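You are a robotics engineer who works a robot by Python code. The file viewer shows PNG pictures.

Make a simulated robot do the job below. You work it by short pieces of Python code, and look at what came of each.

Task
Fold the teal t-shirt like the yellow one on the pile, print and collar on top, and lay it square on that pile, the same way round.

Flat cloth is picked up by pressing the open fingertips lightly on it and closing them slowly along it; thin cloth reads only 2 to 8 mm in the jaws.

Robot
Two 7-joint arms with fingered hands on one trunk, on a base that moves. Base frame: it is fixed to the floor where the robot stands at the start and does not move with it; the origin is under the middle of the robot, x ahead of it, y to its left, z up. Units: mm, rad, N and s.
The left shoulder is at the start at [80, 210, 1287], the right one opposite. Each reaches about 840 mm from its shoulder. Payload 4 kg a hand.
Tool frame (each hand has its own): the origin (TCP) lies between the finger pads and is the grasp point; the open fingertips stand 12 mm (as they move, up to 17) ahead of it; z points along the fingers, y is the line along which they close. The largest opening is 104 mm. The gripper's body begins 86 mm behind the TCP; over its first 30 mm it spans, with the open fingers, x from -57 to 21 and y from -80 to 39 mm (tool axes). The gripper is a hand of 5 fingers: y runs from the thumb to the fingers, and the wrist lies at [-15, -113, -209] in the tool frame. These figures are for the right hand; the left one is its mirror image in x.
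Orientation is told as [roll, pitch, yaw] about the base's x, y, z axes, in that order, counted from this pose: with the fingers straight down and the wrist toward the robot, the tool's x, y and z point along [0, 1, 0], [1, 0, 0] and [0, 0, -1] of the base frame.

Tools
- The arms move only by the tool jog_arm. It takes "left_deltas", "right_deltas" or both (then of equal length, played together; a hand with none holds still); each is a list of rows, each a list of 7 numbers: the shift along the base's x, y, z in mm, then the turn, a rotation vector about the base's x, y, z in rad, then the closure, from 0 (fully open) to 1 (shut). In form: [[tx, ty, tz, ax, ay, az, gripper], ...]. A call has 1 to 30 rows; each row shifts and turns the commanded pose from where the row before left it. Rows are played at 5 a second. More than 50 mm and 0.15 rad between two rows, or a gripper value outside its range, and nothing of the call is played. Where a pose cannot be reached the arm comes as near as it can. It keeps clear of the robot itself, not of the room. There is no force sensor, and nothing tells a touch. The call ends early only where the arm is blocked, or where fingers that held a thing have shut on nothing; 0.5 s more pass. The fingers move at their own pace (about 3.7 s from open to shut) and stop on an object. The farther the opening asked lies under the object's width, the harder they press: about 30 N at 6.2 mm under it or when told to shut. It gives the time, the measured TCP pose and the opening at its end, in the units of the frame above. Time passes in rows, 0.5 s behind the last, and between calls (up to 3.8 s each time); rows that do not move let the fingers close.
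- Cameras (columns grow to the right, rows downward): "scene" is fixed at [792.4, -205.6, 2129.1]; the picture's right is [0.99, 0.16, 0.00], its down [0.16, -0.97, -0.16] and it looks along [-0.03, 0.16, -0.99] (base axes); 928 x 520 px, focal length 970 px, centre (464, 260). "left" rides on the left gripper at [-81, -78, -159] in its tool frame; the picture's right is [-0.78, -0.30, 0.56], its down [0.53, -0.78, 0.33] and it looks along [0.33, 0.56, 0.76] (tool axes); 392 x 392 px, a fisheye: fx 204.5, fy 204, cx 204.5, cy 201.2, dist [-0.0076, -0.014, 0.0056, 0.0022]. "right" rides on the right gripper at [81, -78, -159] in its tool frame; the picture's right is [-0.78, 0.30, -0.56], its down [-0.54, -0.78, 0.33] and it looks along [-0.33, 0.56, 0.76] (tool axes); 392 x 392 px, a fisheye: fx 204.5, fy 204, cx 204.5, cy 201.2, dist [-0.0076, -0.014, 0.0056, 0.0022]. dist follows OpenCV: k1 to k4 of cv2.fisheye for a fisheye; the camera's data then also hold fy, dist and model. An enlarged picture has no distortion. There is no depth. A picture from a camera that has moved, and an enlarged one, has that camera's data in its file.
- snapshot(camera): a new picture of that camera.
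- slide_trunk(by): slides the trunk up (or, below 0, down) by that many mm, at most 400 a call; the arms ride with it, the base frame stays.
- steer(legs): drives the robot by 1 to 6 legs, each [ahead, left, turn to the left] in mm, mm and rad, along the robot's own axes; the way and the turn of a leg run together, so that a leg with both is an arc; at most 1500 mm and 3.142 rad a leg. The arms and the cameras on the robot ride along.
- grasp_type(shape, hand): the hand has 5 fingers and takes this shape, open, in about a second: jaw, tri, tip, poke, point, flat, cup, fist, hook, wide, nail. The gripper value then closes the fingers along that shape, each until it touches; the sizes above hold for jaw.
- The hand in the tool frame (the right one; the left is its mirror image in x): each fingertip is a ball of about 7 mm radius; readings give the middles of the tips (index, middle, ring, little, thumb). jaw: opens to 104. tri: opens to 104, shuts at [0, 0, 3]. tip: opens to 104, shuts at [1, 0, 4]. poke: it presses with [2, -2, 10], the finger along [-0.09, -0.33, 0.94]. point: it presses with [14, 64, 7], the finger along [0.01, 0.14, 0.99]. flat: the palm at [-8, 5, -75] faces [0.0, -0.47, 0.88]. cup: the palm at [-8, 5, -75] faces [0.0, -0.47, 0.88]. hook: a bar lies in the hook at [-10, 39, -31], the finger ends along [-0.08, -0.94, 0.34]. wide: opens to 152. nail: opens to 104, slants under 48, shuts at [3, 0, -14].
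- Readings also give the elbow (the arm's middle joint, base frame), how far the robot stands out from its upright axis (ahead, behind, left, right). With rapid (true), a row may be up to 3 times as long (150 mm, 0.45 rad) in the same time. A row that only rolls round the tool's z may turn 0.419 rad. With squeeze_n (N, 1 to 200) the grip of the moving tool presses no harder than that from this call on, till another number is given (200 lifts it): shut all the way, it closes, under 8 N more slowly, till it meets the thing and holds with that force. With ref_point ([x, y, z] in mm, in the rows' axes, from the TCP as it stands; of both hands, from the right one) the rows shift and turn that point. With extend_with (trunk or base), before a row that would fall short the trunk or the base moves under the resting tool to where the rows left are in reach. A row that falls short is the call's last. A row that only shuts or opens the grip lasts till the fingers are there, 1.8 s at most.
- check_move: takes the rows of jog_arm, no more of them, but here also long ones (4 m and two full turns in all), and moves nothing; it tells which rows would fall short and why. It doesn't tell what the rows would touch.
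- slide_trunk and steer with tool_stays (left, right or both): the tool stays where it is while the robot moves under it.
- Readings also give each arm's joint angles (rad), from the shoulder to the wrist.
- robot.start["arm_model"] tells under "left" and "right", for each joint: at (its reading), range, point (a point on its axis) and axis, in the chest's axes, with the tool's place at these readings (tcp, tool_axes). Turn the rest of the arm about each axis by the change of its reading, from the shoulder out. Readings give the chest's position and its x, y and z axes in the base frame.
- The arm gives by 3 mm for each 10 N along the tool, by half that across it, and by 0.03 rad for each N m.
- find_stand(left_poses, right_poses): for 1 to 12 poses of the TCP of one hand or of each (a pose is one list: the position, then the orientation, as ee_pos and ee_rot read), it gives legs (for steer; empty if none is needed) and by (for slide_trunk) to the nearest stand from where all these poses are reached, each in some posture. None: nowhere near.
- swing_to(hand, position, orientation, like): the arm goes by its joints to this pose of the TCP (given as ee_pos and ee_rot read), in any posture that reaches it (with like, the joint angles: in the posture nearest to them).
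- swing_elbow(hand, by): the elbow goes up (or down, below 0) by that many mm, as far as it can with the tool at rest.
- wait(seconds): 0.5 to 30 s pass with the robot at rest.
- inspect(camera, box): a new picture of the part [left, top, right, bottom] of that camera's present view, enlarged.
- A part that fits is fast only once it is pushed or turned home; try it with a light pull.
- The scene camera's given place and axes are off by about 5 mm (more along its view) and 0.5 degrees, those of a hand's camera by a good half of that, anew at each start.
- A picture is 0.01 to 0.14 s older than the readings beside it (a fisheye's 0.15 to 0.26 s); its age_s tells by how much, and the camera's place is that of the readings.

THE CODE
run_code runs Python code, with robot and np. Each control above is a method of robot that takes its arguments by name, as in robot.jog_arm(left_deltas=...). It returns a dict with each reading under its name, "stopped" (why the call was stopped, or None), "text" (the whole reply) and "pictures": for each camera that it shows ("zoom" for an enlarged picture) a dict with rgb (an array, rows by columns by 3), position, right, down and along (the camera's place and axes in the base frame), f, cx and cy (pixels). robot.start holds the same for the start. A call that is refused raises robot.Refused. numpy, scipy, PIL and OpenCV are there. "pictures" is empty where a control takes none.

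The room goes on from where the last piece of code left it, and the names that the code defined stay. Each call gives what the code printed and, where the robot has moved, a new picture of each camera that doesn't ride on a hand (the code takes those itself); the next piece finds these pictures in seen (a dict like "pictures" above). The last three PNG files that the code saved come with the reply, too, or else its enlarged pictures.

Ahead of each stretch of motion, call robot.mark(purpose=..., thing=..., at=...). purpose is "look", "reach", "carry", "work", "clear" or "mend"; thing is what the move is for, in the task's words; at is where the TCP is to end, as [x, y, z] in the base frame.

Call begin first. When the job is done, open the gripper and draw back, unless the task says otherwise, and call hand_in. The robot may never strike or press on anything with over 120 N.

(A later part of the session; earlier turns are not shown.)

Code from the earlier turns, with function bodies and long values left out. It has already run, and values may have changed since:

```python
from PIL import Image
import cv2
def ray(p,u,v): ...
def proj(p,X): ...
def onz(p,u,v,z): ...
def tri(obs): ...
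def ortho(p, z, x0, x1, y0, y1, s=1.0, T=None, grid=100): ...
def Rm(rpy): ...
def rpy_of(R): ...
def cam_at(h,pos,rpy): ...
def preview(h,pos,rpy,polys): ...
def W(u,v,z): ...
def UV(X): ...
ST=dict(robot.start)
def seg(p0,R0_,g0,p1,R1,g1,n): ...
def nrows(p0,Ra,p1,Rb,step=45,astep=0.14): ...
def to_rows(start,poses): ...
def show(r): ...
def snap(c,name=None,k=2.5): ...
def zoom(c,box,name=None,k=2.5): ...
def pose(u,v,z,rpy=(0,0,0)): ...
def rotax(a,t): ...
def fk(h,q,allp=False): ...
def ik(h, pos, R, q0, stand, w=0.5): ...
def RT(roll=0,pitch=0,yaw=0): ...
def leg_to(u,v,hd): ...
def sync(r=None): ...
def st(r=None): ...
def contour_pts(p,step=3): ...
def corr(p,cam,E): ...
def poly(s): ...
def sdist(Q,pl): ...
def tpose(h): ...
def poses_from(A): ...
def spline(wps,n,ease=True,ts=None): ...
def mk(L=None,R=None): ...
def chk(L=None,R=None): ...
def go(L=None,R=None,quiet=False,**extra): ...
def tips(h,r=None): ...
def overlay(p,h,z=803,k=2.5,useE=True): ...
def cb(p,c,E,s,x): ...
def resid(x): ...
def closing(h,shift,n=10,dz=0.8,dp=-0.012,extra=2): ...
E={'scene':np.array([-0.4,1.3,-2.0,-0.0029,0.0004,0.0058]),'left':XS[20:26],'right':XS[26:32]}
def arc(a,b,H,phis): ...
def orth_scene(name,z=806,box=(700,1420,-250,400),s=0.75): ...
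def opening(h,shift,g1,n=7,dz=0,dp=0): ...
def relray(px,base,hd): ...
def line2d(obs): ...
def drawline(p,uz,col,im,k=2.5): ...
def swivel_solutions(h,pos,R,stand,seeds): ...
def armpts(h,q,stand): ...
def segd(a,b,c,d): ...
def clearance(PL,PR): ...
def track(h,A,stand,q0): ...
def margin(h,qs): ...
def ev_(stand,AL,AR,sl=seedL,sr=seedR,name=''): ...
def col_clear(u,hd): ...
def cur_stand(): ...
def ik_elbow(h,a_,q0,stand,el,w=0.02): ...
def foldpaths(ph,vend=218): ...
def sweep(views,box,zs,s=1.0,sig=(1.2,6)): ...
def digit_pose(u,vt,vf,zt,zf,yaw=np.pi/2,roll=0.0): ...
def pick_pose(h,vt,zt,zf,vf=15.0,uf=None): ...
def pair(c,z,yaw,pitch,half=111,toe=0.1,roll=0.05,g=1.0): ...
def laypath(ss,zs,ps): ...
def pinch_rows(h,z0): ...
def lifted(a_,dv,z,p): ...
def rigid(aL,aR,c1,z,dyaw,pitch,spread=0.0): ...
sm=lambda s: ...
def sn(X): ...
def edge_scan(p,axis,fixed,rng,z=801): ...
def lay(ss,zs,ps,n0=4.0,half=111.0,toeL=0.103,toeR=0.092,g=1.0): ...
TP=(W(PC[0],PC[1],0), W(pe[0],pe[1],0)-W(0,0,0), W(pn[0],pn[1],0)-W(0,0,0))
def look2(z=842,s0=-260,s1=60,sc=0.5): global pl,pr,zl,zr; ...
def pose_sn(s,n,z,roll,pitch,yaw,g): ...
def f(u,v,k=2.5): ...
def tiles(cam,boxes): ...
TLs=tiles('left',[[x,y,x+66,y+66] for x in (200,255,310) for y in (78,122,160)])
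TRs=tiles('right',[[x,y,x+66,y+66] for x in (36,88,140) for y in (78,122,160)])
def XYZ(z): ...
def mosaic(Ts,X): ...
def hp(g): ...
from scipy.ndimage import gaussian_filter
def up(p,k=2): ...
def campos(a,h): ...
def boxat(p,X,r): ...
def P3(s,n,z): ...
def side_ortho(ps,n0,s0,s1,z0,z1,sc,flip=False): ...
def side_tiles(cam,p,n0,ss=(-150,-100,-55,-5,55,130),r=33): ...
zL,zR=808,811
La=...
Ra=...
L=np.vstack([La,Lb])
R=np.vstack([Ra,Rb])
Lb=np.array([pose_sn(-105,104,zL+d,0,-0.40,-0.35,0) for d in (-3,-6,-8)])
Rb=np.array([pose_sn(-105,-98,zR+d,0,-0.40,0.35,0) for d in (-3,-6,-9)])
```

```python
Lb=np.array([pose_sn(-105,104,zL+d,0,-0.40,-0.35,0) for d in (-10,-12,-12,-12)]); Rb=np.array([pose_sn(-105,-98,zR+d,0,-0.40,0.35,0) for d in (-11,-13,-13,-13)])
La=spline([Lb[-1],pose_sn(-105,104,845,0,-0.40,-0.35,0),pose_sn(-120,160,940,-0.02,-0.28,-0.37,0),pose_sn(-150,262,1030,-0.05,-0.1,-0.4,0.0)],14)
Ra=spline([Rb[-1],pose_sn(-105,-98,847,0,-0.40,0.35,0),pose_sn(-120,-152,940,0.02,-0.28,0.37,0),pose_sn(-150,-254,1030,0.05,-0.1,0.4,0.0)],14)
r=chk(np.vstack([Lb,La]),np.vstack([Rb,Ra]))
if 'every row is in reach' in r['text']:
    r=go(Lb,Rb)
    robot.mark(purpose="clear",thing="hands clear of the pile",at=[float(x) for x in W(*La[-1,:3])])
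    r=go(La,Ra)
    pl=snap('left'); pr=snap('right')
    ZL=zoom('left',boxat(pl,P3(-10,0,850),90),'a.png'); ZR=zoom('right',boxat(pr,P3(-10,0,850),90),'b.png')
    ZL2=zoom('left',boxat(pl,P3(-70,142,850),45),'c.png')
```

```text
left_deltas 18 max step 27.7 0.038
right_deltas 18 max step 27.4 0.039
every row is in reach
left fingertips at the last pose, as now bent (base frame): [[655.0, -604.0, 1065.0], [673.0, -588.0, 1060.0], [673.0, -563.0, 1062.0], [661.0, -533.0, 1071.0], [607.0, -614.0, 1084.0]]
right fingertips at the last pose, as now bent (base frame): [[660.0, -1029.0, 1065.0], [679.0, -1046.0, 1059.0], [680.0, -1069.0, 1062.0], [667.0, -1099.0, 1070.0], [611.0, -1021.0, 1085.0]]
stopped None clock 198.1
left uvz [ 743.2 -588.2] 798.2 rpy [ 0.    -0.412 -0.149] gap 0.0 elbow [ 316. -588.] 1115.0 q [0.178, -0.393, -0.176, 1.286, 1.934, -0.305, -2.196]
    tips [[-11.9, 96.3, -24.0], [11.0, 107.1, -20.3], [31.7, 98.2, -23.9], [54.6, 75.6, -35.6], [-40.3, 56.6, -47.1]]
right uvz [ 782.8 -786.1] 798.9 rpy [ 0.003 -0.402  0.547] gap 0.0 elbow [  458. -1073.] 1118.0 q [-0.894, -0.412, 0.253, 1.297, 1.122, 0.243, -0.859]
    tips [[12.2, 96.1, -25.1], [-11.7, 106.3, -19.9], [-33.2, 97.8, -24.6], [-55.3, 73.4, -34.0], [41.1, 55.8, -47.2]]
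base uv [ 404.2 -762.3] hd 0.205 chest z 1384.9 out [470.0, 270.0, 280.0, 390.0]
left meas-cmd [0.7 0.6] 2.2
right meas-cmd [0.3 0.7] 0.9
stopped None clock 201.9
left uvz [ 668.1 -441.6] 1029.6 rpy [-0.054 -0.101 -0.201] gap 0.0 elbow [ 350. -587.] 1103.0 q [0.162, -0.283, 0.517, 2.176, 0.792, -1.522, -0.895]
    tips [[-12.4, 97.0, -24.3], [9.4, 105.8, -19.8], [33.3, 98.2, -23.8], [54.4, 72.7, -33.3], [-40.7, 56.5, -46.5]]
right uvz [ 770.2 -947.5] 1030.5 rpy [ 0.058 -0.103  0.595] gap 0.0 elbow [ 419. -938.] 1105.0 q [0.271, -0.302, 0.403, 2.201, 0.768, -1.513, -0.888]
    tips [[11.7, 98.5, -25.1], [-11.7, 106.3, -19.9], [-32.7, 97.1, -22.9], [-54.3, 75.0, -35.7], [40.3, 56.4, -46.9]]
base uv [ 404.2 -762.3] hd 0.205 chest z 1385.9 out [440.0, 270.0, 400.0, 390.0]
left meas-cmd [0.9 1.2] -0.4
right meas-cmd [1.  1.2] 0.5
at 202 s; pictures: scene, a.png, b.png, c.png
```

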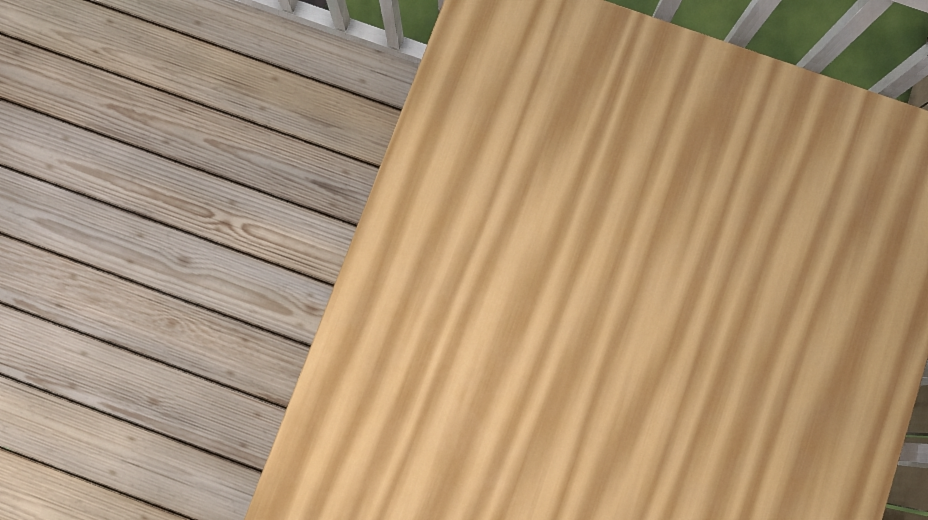

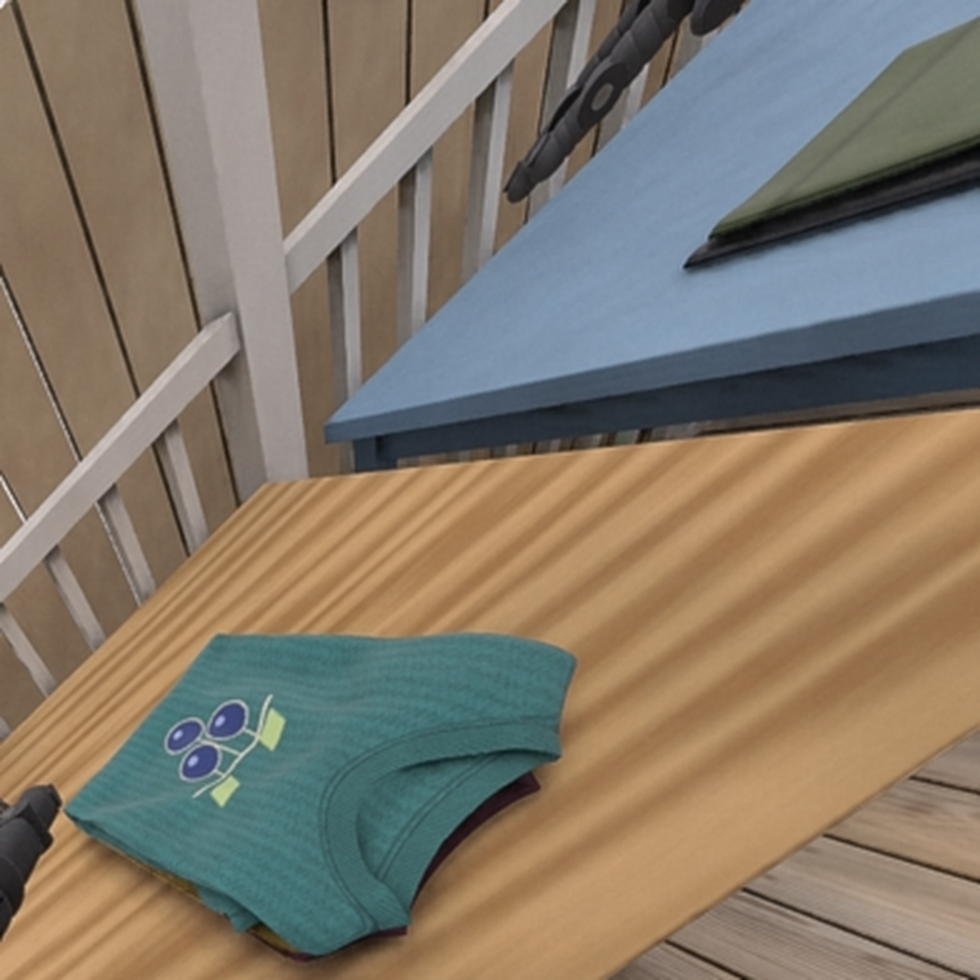

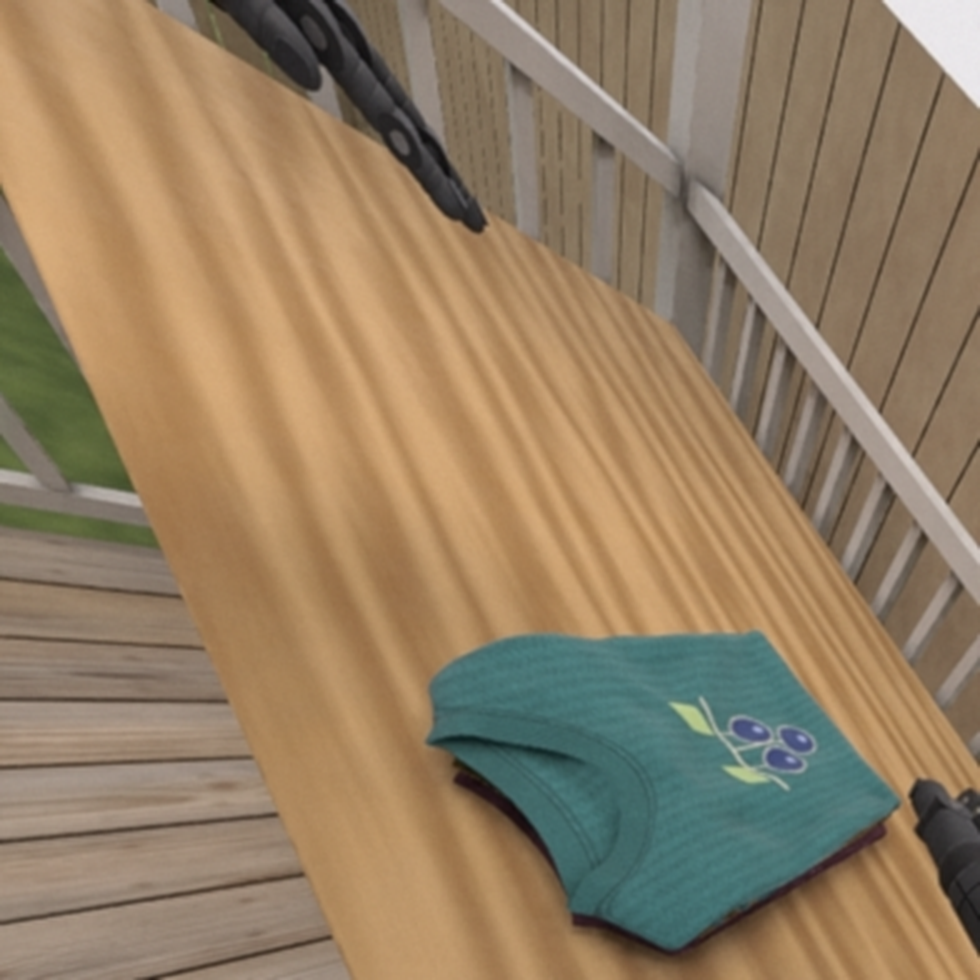

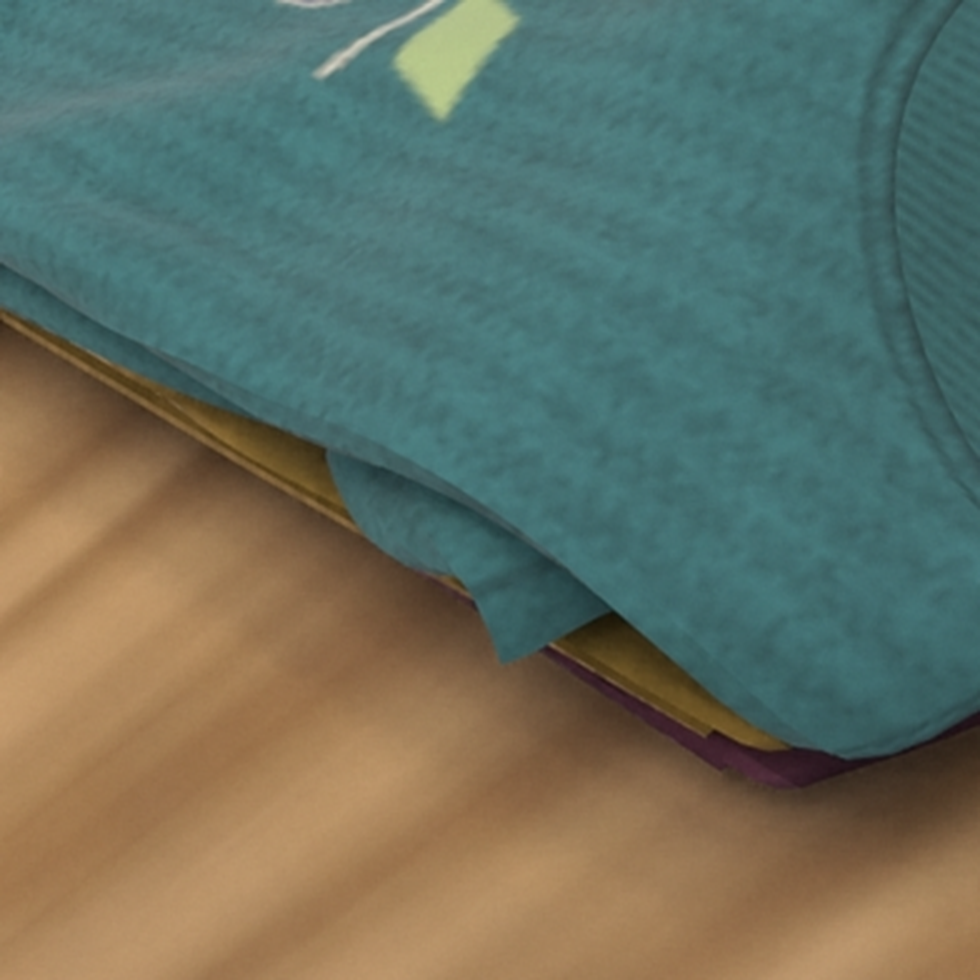

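```python
def tiles_for(cam,p):
    return [corr(zoom(cam,boxat(p,P3(s,n,855),34)),cam,E) for s in (-150,-70,20,120) for n in (-100,0,100)]
def heightmap(TLs,TRs,z0=828,z1=892):
    zs=np.arange(z0,z1,1.0); C=[]
    for z in zs:
        X=XYZ(z); a=hp(mosaic(TLs,X)[...,1]); b=hp(mosaic(TRs,X)[...,1]); best=None
        G=lambda x: cv2.GaussianBlur(x,(0,0),5)
        for ds in (-1,0,1):
            b2=np.roll(b,ds,0); c=G(a*b2)/np.sqrt(G(a*a)*G(b2*b2)+1e-3)
            best=c if best is None else np.maximum(best,c)
        C.append(best)
    C=gaussian_filter(np.clip(np.array(C),0,1)**3,(1.0,3,3))
    # semi-global smoothing
    cost=(C.max()-C).astype(np.float32); agg=np.zeros_like(cost); P1,P2=0.12,2.5
    for ax in (1,2):
        for rev in (False,True):
            c=np.moveaxis(cost,ax,0); c=c[::-1] if rev else c; o=np.zeros_like(c); o[0]=c[0]
            for i in range(1,len(c)):
                pv=o[i-1]; m=pv.min(0); up_=np.vstack([pv[1:],pv[-1:]])+P1; dn=np.vstack([pv[:1],pv[:-1]])+P1
                o[i]=c[i]+np.minimum(np.minimum(pv,np.minimum(up_,dn)),m+P2)-m
            o=o[::-1] if rev else o; agg+=np.moveaxis(o,0,ax)
    return zs[agg.argmin(0)]
TL2=tiles_for('left',pl); TR2=tiles_for('right',pr)
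Zold=heightmap(TLs,TRs); Znew=heightmap(TL2,TR2)
for s in range(140,-170,-20):
    print(s,[int(Zold[200-s,170-n]-839) for n in range(120,-121,-30)],[int(Znew[200-s,170-n]-839) for n in range(120,-121,-30)])
cm=lambda Z: cv2.applyColorMap(np.clip((Z-830)*255/60,0,255).astype(np.uint8),cv2.COLORMAP_JET)[...,::-1]
Zs=gaussian_filter(Znew,4)
out=np.hstack([cm(Zold),cm(Znew),mosaic(TL2,XYZ(Zs)).astype(np.uint8),mosaic(TR2,XYZ(Zs)).astype(np.uint8)])
Image.fromarray(out).save('a.png')
```

```text
140 [28, 27, 44, 43, 23, 26, 28, 2, 26] [50, 47, 38, 16, 18, 22, 24, 24, 24]
120 [22, 17, 52, 13, 15, 23, 24, 22, 22] [4, 14, 11, 9, 11, 16, 21, 20, 21]
100 [8, 16, 14, 13, 15, 18, 24, 22, 26] [6, 13, 11, 9, 11, 14, 21, 20, 30]
80 [13, 16, 14, 13, 18, 20, 24, 22, 33] [10, -11, 11, 9, 14, 15, 22, 19, 30]
60 [37, 20, 14, 13, 19, 22, 28, 22, 35] [9, 16, 10, 9, 16, 17, 24, 19, 31]
40 [36, 35, 14, 14, 18, 24, 28, 23, 35] [7, 25, 13, 10, 15, 19, 24, 19, 30]
20 [37, 36, 24, 15, 17, 23, 27, 23, 35] [4, 22, 20, 11, 14, 19, 23, 17, 29]
0 [38, 38, 27, 17, 17, 23, 27, 23, 35] [4, 19, 20, 13, 14, 20, 22, 15, 24]
-20 [39, 41, 31, 21, 18, 22, 18, 25, 31] [-2, 21, 21, 16, 14, 19, 22, 15, 21]
-40 [41, 42, 39, 27, 22, 23, 13, 11, 37] [-11, -11, -11, 17, 52, -11, -11, -11, 24]
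-60 [42, 42, 40, 35, 14, 3, 15, 36, 37] [33, 29, 26, 28, 28, 27, 9, -11, 28]
-80 [40, 40, 39, 35, 31, 33, 36, 35, 36] [33, 29, 25, 26, 25, 25, 28, 30, 31]
-100 [34, 35, 32, 31, 24, 31, 34, 34, 34] [28, 27, 23, 22, 20, 21, 26, 29, 31]
-120 [-11, 26, -9, 18, 21, 16, -10, 30, 32] [22, 21, 18, 13, 17, 11, 16, 26, 28]
-140 [-8, 16, 8, 2, 2, 2, -11, -5, -2] [-8, 15, 6, -1, -1, 0, 12, 19, 24]
-160 [-9, 12, 6, 1, 0, 1, 8, 14, 1] [-9, 11, 5, -1, -1, -1, 5, 12, 1]
at 202 s; pictures: a.png
```

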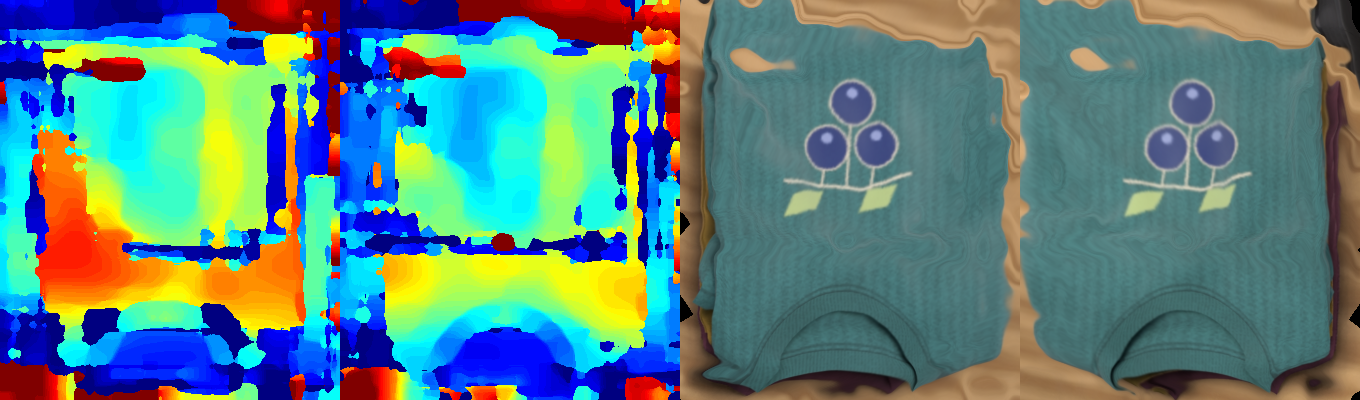

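```python
robot.mark(purpose="clear",thing="hands open and clear of the pile",at=[float(x) for x in ST['left_ee_pos']])
r=robot.grasp_type(shape='jaw',hand='left'); ST.update(r)
r=robot.grasp_type(shape='jaw',hand='right'); ST.update(r); st(r)
pl=snap('left'); pr=snap('right')
TL3=tiles_for('left',pl)+[corr(zoom('left',boxat(pl,P3(-10,0,850),90)),'left',E)]; TR3=tiles_for('right',pr)+[corr(zoom('right',boxat(pr,P3(-10,0,850),90)),'right',E)]
ims=[]
for Ts in (TL3,TR3):
    sv=np.arange(240,-240,-0.55); nv=np.arange(210,-210,-0.55); Sg,Ng=np.meshgrid(sv,nv,indexing='ij'); o,ex,ey=TP
    Zg=np.interp(Sg,[-185,-150,-90,-20,140,170],[836,846,866,860,858,862])
    X=np.stack([o[0]+Sg*ex[0]+Ng*ey[0],o[1]+Sg*ex[1]+Ng*ey[1],Zg],-1)
    im=mosaic(Ts,X).astype(np.uint8).copy()
    yel=np.array([[177,141],[177,-134],[-145,-134],[-177,-69],[-177,77],[-145,141]])
    cv2.polylines(im,[np.c_[(210-yel[:,1])/0.55,(240-yel[:,0])/0.55].astype(np.int32)],True,(255,255,0),1)
    ims.append(im)
Image.fromarray(np.hstack(ims)).save('a.png')
```

```text
stopped None clock 204.0
left uvz [ 667.8 -441.9] 1029.5 rpy [-0.054 -0.101 -0.201] gap 98.0 elbow [ 350. -587.] 1103.0 q [0.162, -0.284, 0.515, 2.176, 0.791, -1.52, -0.895]
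    tips [[-6.1, 57.3, 3.2], [10.9, 59.5, 3.5], [27.7, 60.4, 0.2], [43.2, 55.5, -18.9], [-0.5, -59.5, 2.3]]
right uvz [ 769.9 -947.7] 1030.1 rpy [ 0.058 -0.103  0.595] gap 97.7 elbow [ 419. -938.] 1105.0 q [0.269, -0.302, 0.403, 2.199, 0.768, -1.511, -0.89]
    tips [[5.6, 59.9, 2.0], [-11.2, 62.8, 4.1], [-28.2, 66.1, -0.8], [-45.6, 59.1, -20.3], [7.5, -52.9, 3.5]]
base uv [ 404.2 -762.3] hd 0.205 chest z 1385.9 out [400.0, 270.0, 400.0, 390.0]
at 204 s; pictures: scene, a.png
```

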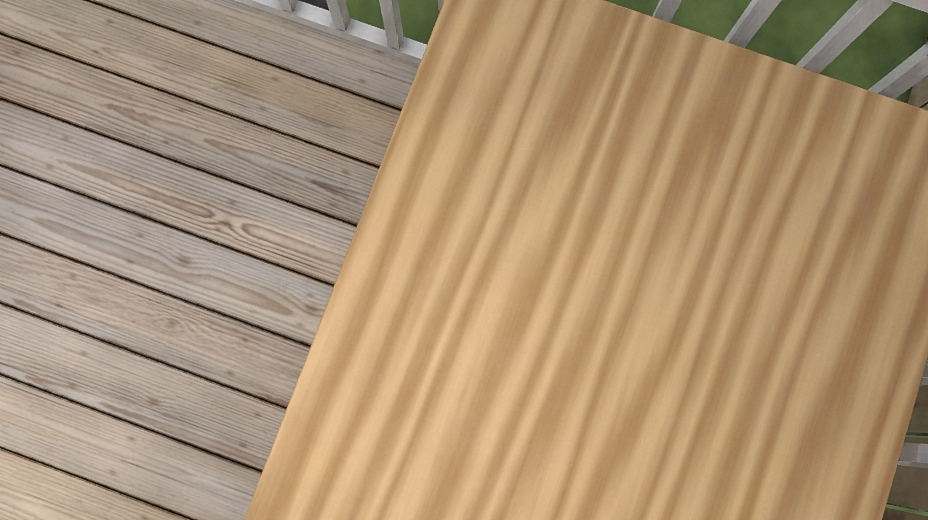

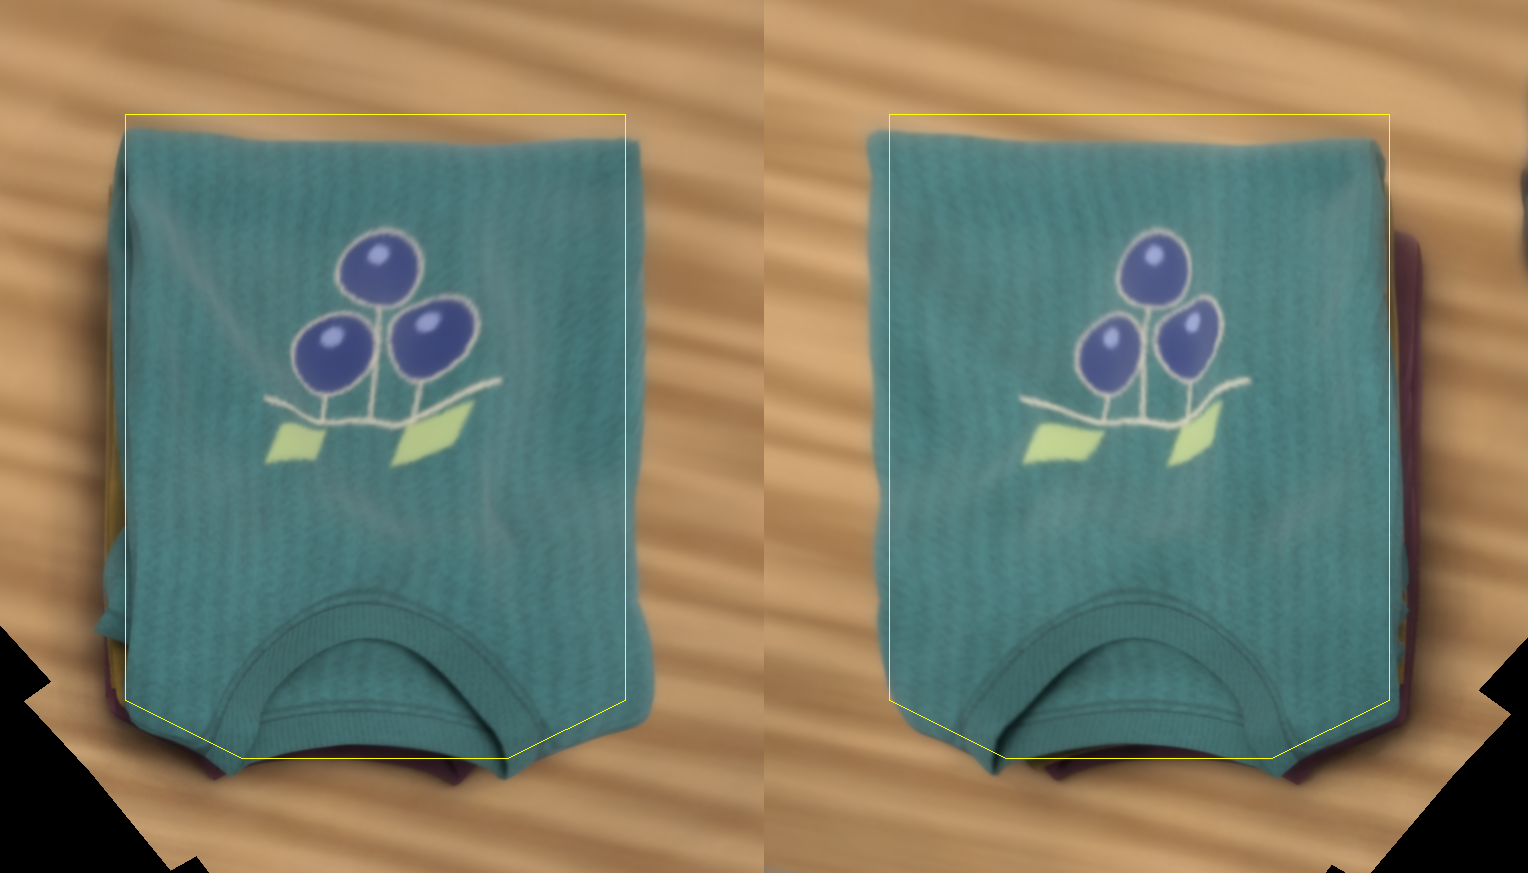

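Request:
hand_in()

```text
Handed in.
```

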